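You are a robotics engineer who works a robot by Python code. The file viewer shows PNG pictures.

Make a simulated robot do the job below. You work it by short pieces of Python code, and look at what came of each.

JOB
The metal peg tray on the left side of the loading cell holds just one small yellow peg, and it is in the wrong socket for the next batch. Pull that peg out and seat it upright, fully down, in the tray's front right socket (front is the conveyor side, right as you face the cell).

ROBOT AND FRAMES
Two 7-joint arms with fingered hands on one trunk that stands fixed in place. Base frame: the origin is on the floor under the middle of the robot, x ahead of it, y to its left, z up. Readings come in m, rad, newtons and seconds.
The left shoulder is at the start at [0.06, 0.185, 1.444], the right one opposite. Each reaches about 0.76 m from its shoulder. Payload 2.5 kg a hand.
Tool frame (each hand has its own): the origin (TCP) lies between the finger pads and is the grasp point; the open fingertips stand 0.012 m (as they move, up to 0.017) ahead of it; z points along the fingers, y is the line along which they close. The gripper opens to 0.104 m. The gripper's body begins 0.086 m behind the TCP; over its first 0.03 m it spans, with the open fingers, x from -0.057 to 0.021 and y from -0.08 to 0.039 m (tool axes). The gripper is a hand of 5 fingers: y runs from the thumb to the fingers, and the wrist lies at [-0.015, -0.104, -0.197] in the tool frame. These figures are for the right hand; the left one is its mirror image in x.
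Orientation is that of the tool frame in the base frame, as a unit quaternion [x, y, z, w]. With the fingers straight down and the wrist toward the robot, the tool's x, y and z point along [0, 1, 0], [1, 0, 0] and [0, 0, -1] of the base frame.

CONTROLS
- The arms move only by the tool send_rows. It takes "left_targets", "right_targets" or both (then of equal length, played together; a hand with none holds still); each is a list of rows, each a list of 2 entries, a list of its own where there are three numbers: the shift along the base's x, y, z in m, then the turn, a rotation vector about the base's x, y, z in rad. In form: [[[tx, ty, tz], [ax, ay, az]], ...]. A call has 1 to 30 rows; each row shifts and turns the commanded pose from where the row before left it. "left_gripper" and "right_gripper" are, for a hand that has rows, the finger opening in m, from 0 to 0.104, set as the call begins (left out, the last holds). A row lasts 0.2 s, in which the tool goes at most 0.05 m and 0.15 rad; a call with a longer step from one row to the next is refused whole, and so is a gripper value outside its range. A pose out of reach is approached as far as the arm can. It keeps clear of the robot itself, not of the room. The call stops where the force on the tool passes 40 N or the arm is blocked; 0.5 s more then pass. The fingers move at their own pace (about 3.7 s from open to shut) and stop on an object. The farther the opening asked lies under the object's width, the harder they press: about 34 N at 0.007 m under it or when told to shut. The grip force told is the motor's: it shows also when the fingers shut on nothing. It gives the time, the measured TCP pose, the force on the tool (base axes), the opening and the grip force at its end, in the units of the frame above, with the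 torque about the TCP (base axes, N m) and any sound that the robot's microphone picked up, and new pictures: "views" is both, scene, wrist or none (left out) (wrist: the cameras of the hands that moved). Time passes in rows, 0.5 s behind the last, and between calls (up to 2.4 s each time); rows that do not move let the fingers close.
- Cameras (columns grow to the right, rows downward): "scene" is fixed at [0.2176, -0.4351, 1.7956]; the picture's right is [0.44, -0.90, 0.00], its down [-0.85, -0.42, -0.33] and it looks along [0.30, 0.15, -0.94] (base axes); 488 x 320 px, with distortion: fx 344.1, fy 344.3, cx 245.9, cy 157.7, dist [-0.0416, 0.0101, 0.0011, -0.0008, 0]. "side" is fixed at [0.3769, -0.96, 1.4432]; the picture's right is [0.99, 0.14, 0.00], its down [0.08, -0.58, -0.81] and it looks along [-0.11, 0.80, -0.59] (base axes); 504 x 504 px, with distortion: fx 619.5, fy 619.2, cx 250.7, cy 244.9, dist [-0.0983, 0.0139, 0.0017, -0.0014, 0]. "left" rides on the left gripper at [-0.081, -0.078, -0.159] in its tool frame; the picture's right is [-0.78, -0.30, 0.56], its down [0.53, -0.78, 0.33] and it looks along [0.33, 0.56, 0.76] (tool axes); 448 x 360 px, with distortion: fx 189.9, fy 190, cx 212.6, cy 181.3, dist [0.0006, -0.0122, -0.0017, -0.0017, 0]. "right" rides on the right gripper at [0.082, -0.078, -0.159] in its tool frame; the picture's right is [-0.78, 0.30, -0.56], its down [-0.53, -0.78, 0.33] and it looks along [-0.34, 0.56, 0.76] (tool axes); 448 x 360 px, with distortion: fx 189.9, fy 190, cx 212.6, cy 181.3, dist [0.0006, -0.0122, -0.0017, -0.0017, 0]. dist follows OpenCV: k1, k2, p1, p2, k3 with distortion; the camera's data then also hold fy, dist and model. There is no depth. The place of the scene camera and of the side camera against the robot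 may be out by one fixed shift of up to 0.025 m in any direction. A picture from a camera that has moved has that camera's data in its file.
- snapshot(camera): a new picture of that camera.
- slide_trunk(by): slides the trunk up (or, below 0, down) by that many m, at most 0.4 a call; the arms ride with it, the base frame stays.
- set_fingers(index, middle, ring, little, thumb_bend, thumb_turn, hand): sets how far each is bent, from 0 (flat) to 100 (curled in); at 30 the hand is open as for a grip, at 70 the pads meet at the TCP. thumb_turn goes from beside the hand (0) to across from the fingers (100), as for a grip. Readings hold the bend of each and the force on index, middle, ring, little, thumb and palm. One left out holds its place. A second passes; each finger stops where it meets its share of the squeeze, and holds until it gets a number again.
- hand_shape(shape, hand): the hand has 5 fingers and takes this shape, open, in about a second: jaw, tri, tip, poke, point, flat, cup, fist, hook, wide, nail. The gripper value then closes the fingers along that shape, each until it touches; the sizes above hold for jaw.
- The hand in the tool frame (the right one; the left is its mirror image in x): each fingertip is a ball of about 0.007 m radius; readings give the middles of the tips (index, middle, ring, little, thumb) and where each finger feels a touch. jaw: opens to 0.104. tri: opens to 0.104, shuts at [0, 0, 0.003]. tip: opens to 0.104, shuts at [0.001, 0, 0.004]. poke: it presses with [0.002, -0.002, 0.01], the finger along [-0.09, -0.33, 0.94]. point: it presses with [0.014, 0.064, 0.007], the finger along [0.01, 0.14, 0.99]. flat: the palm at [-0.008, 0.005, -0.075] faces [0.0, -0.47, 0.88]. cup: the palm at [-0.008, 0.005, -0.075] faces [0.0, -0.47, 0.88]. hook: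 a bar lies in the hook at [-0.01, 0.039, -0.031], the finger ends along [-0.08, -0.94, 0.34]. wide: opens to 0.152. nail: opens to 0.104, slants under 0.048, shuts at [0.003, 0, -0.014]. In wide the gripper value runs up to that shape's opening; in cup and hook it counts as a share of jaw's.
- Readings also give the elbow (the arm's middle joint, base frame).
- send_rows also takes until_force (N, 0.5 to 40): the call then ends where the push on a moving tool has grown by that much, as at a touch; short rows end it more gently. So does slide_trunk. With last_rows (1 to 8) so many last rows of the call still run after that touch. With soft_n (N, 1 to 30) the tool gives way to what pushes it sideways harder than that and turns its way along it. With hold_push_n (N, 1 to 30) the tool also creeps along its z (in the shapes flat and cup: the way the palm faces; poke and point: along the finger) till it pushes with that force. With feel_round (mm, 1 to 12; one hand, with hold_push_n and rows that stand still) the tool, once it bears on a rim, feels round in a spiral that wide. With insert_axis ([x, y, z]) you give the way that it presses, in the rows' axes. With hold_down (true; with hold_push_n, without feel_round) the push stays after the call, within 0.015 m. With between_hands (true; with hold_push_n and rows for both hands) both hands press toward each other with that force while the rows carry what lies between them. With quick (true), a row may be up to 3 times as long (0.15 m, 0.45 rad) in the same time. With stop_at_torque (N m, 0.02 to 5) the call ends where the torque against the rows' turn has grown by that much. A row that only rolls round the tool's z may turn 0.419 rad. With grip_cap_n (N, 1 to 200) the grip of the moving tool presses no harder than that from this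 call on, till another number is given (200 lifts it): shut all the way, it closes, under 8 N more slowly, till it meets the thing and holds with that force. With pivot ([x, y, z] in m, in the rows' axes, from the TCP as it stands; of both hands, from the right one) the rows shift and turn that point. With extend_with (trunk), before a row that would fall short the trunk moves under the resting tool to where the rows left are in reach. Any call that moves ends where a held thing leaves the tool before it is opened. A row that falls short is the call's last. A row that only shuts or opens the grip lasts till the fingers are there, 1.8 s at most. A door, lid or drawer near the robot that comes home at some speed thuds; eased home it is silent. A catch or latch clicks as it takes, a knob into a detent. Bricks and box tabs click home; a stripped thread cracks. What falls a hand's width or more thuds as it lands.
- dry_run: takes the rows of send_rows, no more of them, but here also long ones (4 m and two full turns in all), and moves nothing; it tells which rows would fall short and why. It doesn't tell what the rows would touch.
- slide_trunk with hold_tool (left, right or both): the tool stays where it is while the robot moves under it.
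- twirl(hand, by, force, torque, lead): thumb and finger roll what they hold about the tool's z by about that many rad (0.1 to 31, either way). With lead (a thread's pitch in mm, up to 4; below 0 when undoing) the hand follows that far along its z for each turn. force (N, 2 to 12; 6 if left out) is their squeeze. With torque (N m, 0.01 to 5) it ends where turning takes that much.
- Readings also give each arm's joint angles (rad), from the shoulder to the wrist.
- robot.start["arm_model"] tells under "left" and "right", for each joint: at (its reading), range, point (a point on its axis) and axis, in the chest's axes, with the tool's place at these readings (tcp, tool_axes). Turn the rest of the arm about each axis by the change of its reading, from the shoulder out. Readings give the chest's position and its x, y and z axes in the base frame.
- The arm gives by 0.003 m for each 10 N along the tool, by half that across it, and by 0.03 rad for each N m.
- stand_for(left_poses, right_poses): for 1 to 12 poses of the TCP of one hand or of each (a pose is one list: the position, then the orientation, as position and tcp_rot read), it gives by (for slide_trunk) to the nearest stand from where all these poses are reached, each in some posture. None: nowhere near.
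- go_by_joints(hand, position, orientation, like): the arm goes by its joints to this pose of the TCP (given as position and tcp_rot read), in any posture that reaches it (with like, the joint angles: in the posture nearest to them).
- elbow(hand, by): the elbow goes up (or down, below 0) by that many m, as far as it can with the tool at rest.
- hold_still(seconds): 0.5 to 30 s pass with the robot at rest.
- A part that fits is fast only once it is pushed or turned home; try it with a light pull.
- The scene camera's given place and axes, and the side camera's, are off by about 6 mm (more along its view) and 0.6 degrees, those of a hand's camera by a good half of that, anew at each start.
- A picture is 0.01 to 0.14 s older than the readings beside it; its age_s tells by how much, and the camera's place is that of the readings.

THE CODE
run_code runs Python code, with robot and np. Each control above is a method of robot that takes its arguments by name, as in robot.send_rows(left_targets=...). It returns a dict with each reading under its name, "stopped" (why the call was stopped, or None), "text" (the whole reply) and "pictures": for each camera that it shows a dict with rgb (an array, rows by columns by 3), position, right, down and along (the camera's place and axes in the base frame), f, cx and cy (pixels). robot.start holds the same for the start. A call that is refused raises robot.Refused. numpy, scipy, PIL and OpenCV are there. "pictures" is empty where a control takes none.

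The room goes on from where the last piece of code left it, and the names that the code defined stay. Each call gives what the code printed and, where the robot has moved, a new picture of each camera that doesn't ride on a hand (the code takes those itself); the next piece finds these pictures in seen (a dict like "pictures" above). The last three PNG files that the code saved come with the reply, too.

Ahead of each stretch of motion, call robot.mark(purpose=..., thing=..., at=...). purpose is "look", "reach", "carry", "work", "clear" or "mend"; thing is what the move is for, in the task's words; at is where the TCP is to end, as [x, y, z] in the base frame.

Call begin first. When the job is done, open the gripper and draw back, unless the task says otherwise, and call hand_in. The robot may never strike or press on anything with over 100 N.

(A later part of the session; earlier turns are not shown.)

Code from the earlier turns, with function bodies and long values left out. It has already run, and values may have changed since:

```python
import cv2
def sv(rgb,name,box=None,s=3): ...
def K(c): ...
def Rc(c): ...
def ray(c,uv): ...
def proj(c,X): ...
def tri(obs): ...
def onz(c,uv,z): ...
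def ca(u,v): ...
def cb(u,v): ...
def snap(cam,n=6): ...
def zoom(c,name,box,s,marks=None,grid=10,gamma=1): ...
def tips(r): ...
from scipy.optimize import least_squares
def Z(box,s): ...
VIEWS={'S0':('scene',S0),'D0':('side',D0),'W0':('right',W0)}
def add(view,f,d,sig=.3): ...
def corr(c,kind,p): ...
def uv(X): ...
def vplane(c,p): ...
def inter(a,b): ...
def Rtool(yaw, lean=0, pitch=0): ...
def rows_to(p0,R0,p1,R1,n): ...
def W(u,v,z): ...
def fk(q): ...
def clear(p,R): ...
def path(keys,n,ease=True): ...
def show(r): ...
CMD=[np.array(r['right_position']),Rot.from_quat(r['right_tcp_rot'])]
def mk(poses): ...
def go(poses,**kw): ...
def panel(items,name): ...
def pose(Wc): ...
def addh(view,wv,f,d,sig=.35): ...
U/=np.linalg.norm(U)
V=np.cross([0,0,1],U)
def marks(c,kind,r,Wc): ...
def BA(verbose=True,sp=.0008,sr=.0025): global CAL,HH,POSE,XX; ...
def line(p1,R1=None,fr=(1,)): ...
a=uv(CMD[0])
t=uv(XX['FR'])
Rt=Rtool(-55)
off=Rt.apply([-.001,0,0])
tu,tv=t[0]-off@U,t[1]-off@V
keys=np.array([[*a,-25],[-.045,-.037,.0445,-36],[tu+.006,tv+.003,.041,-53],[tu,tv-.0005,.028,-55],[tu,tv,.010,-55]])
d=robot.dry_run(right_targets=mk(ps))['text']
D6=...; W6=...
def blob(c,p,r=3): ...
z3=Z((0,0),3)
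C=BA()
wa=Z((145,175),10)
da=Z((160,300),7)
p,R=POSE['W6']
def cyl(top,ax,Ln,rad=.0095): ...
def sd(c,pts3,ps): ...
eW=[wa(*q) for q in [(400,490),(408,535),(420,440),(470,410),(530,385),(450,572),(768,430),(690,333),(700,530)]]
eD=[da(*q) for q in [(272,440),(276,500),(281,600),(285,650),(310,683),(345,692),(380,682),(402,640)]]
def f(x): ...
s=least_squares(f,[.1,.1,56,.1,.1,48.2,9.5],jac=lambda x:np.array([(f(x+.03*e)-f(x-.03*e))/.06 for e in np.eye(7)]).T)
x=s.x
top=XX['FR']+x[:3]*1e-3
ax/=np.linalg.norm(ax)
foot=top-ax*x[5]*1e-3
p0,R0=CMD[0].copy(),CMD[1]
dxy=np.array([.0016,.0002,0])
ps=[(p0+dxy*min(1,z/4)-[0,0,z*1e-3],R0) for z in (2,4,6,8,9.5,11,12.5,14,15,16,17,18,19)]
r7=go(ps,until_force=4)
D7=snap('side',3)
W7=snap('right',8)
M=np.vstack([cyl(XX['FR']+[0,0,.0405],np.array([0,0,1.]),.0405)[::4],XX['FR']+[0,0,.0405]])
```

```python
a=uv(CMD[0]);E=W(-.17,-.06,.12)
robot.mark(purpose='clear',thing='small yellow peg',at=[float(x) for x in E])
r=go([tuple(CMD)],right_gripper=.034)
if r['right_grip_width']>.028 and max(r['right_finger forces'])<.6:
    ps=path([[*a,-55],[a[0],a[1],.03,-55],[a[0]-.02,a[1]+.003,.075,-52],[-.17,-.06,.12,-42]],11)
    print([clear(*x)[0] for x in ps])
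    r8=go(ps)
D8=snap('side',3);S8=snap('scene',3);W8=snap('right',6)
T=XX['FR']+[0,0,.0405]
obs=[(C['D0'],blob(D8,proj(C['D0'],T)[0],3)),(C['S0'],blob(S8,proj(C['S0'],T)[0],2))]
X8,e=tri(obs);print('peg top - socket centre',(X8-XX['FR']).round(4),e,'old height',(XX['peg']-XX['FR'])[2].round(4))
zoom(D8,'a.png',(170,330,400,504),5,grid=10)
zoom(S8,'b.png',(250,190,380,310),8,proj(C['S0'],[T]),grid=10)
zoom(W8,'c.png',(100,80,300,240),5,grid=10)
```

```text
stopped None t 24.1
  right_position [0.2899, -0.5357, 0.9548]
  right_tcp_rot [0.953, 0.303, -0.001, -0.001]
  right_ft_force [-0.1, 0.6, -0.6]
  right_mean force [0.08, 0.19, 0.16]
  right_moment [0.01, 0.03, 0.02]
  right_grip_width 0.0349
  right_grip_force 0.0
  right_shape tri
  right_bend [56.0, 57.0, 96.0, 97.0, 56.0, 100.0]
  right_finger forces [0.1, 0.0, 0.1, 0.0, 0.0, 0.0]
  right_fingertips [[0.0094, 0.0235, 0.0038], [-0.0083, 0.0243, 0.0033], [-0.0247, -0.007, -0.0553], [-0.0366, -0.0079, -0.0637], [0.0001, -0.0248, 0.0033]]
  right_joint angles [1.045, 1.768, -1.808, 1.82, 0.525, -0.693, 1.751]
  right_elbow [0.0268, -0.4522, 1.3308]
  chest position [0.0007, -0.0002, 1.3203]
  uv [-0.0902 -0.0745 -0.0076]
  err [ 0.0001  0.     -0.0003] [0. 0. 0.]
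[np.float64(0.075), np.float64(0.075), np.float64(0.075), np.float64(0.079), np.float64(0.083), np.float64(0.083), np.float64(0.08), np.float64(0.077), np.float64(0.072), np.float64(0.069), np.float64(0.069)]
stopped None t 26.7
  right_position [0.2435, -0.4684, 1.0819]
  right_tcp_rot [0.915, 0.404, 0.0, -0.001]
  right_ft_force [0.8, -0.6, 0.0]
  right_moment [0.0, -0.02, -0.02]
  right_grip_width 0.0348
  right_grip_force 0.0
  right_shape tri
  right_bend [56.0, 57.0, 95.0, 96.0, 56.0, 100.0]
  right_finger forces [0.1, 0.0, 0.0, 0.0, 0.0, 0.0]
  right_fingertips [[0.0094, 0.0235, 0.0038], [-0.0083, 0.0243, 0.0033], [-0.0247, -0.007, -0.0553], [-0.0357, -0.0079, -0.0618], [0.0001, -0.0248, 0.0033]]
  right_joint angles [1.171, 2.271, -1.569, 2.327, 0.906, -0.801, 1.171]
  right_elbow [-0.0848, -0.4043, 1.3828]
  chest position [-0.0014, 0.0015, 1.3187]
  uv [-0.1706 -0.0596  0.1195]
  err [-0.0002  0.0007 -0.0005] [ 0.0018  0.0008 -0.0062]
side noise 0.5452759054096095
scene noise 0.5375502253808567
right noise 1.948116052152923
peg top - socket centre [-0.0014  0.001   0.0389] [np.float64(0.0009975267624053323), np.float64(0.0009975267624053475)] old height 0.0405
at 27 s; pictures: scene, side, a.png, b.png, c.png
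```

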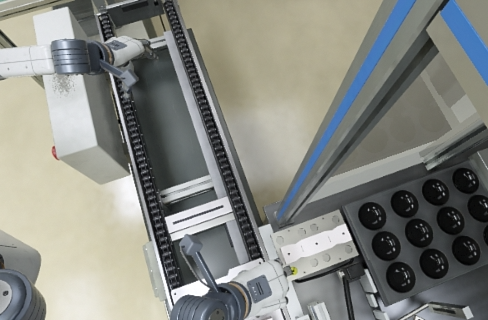

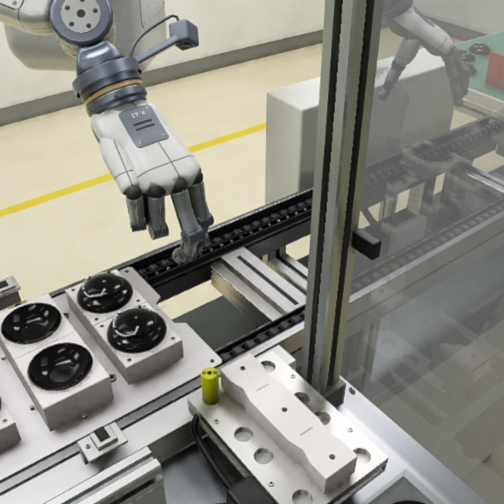

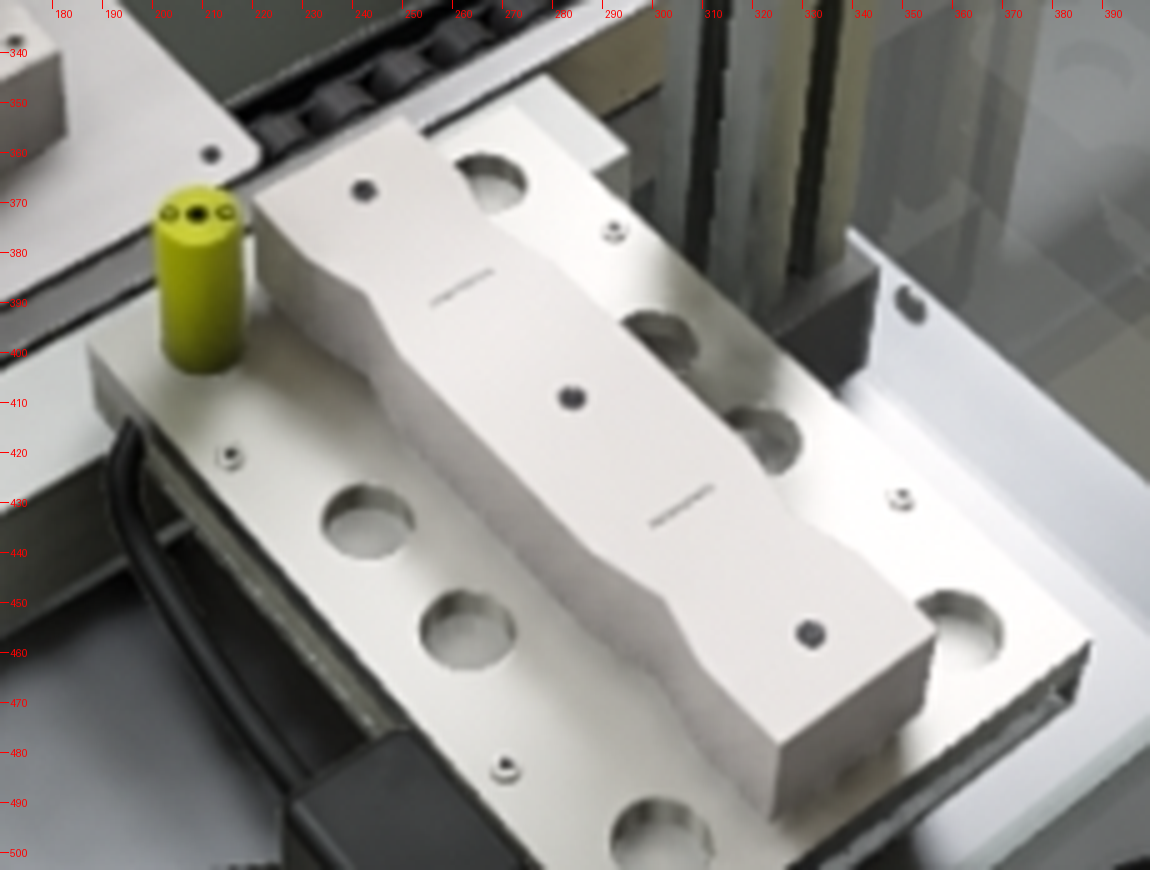

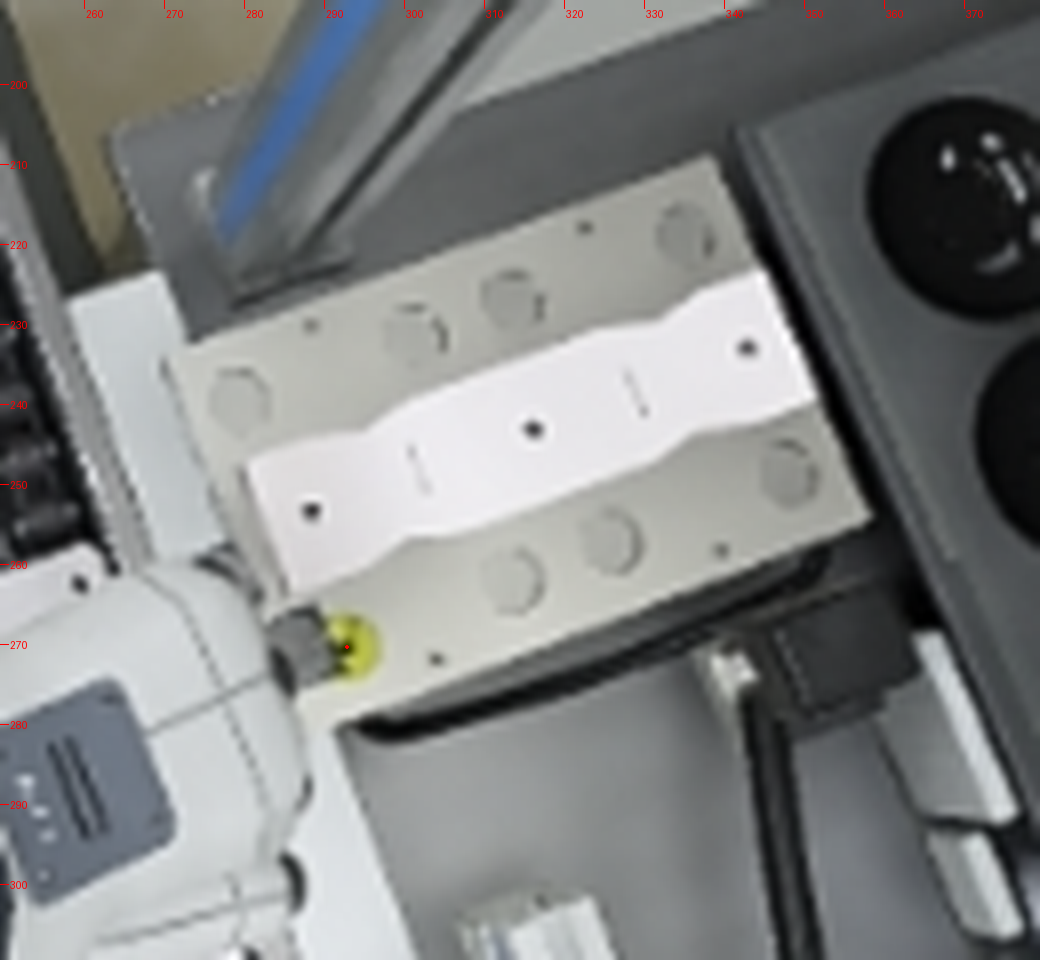

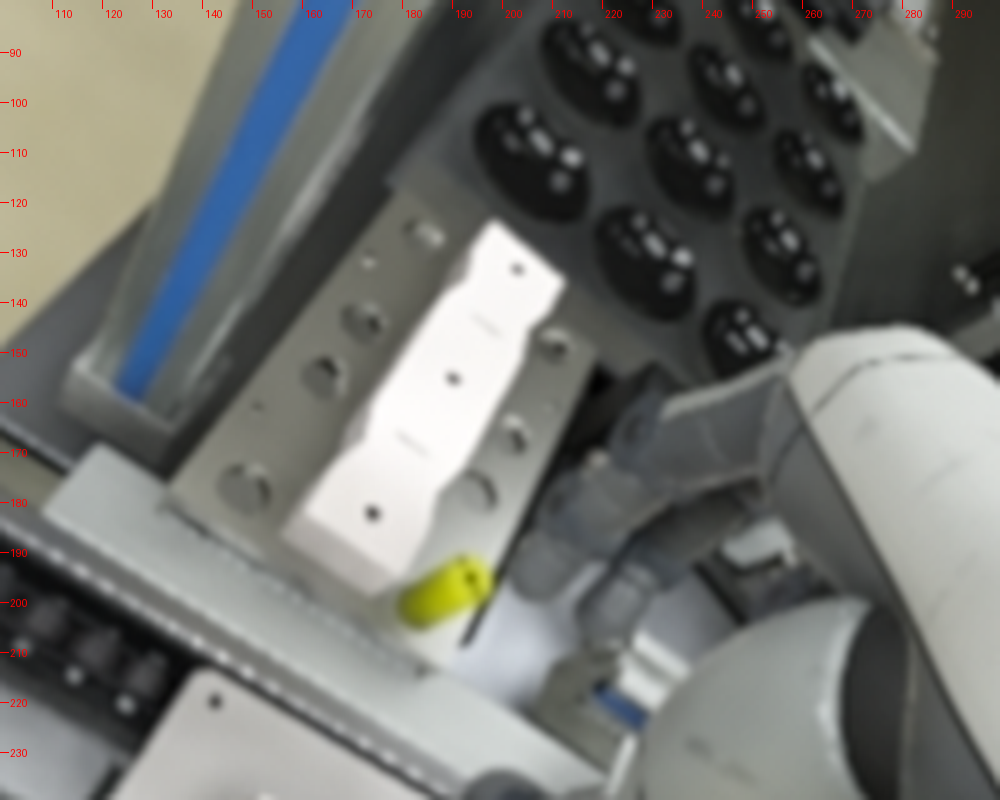

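Request:
hand_in()

```text
Handed in.
```

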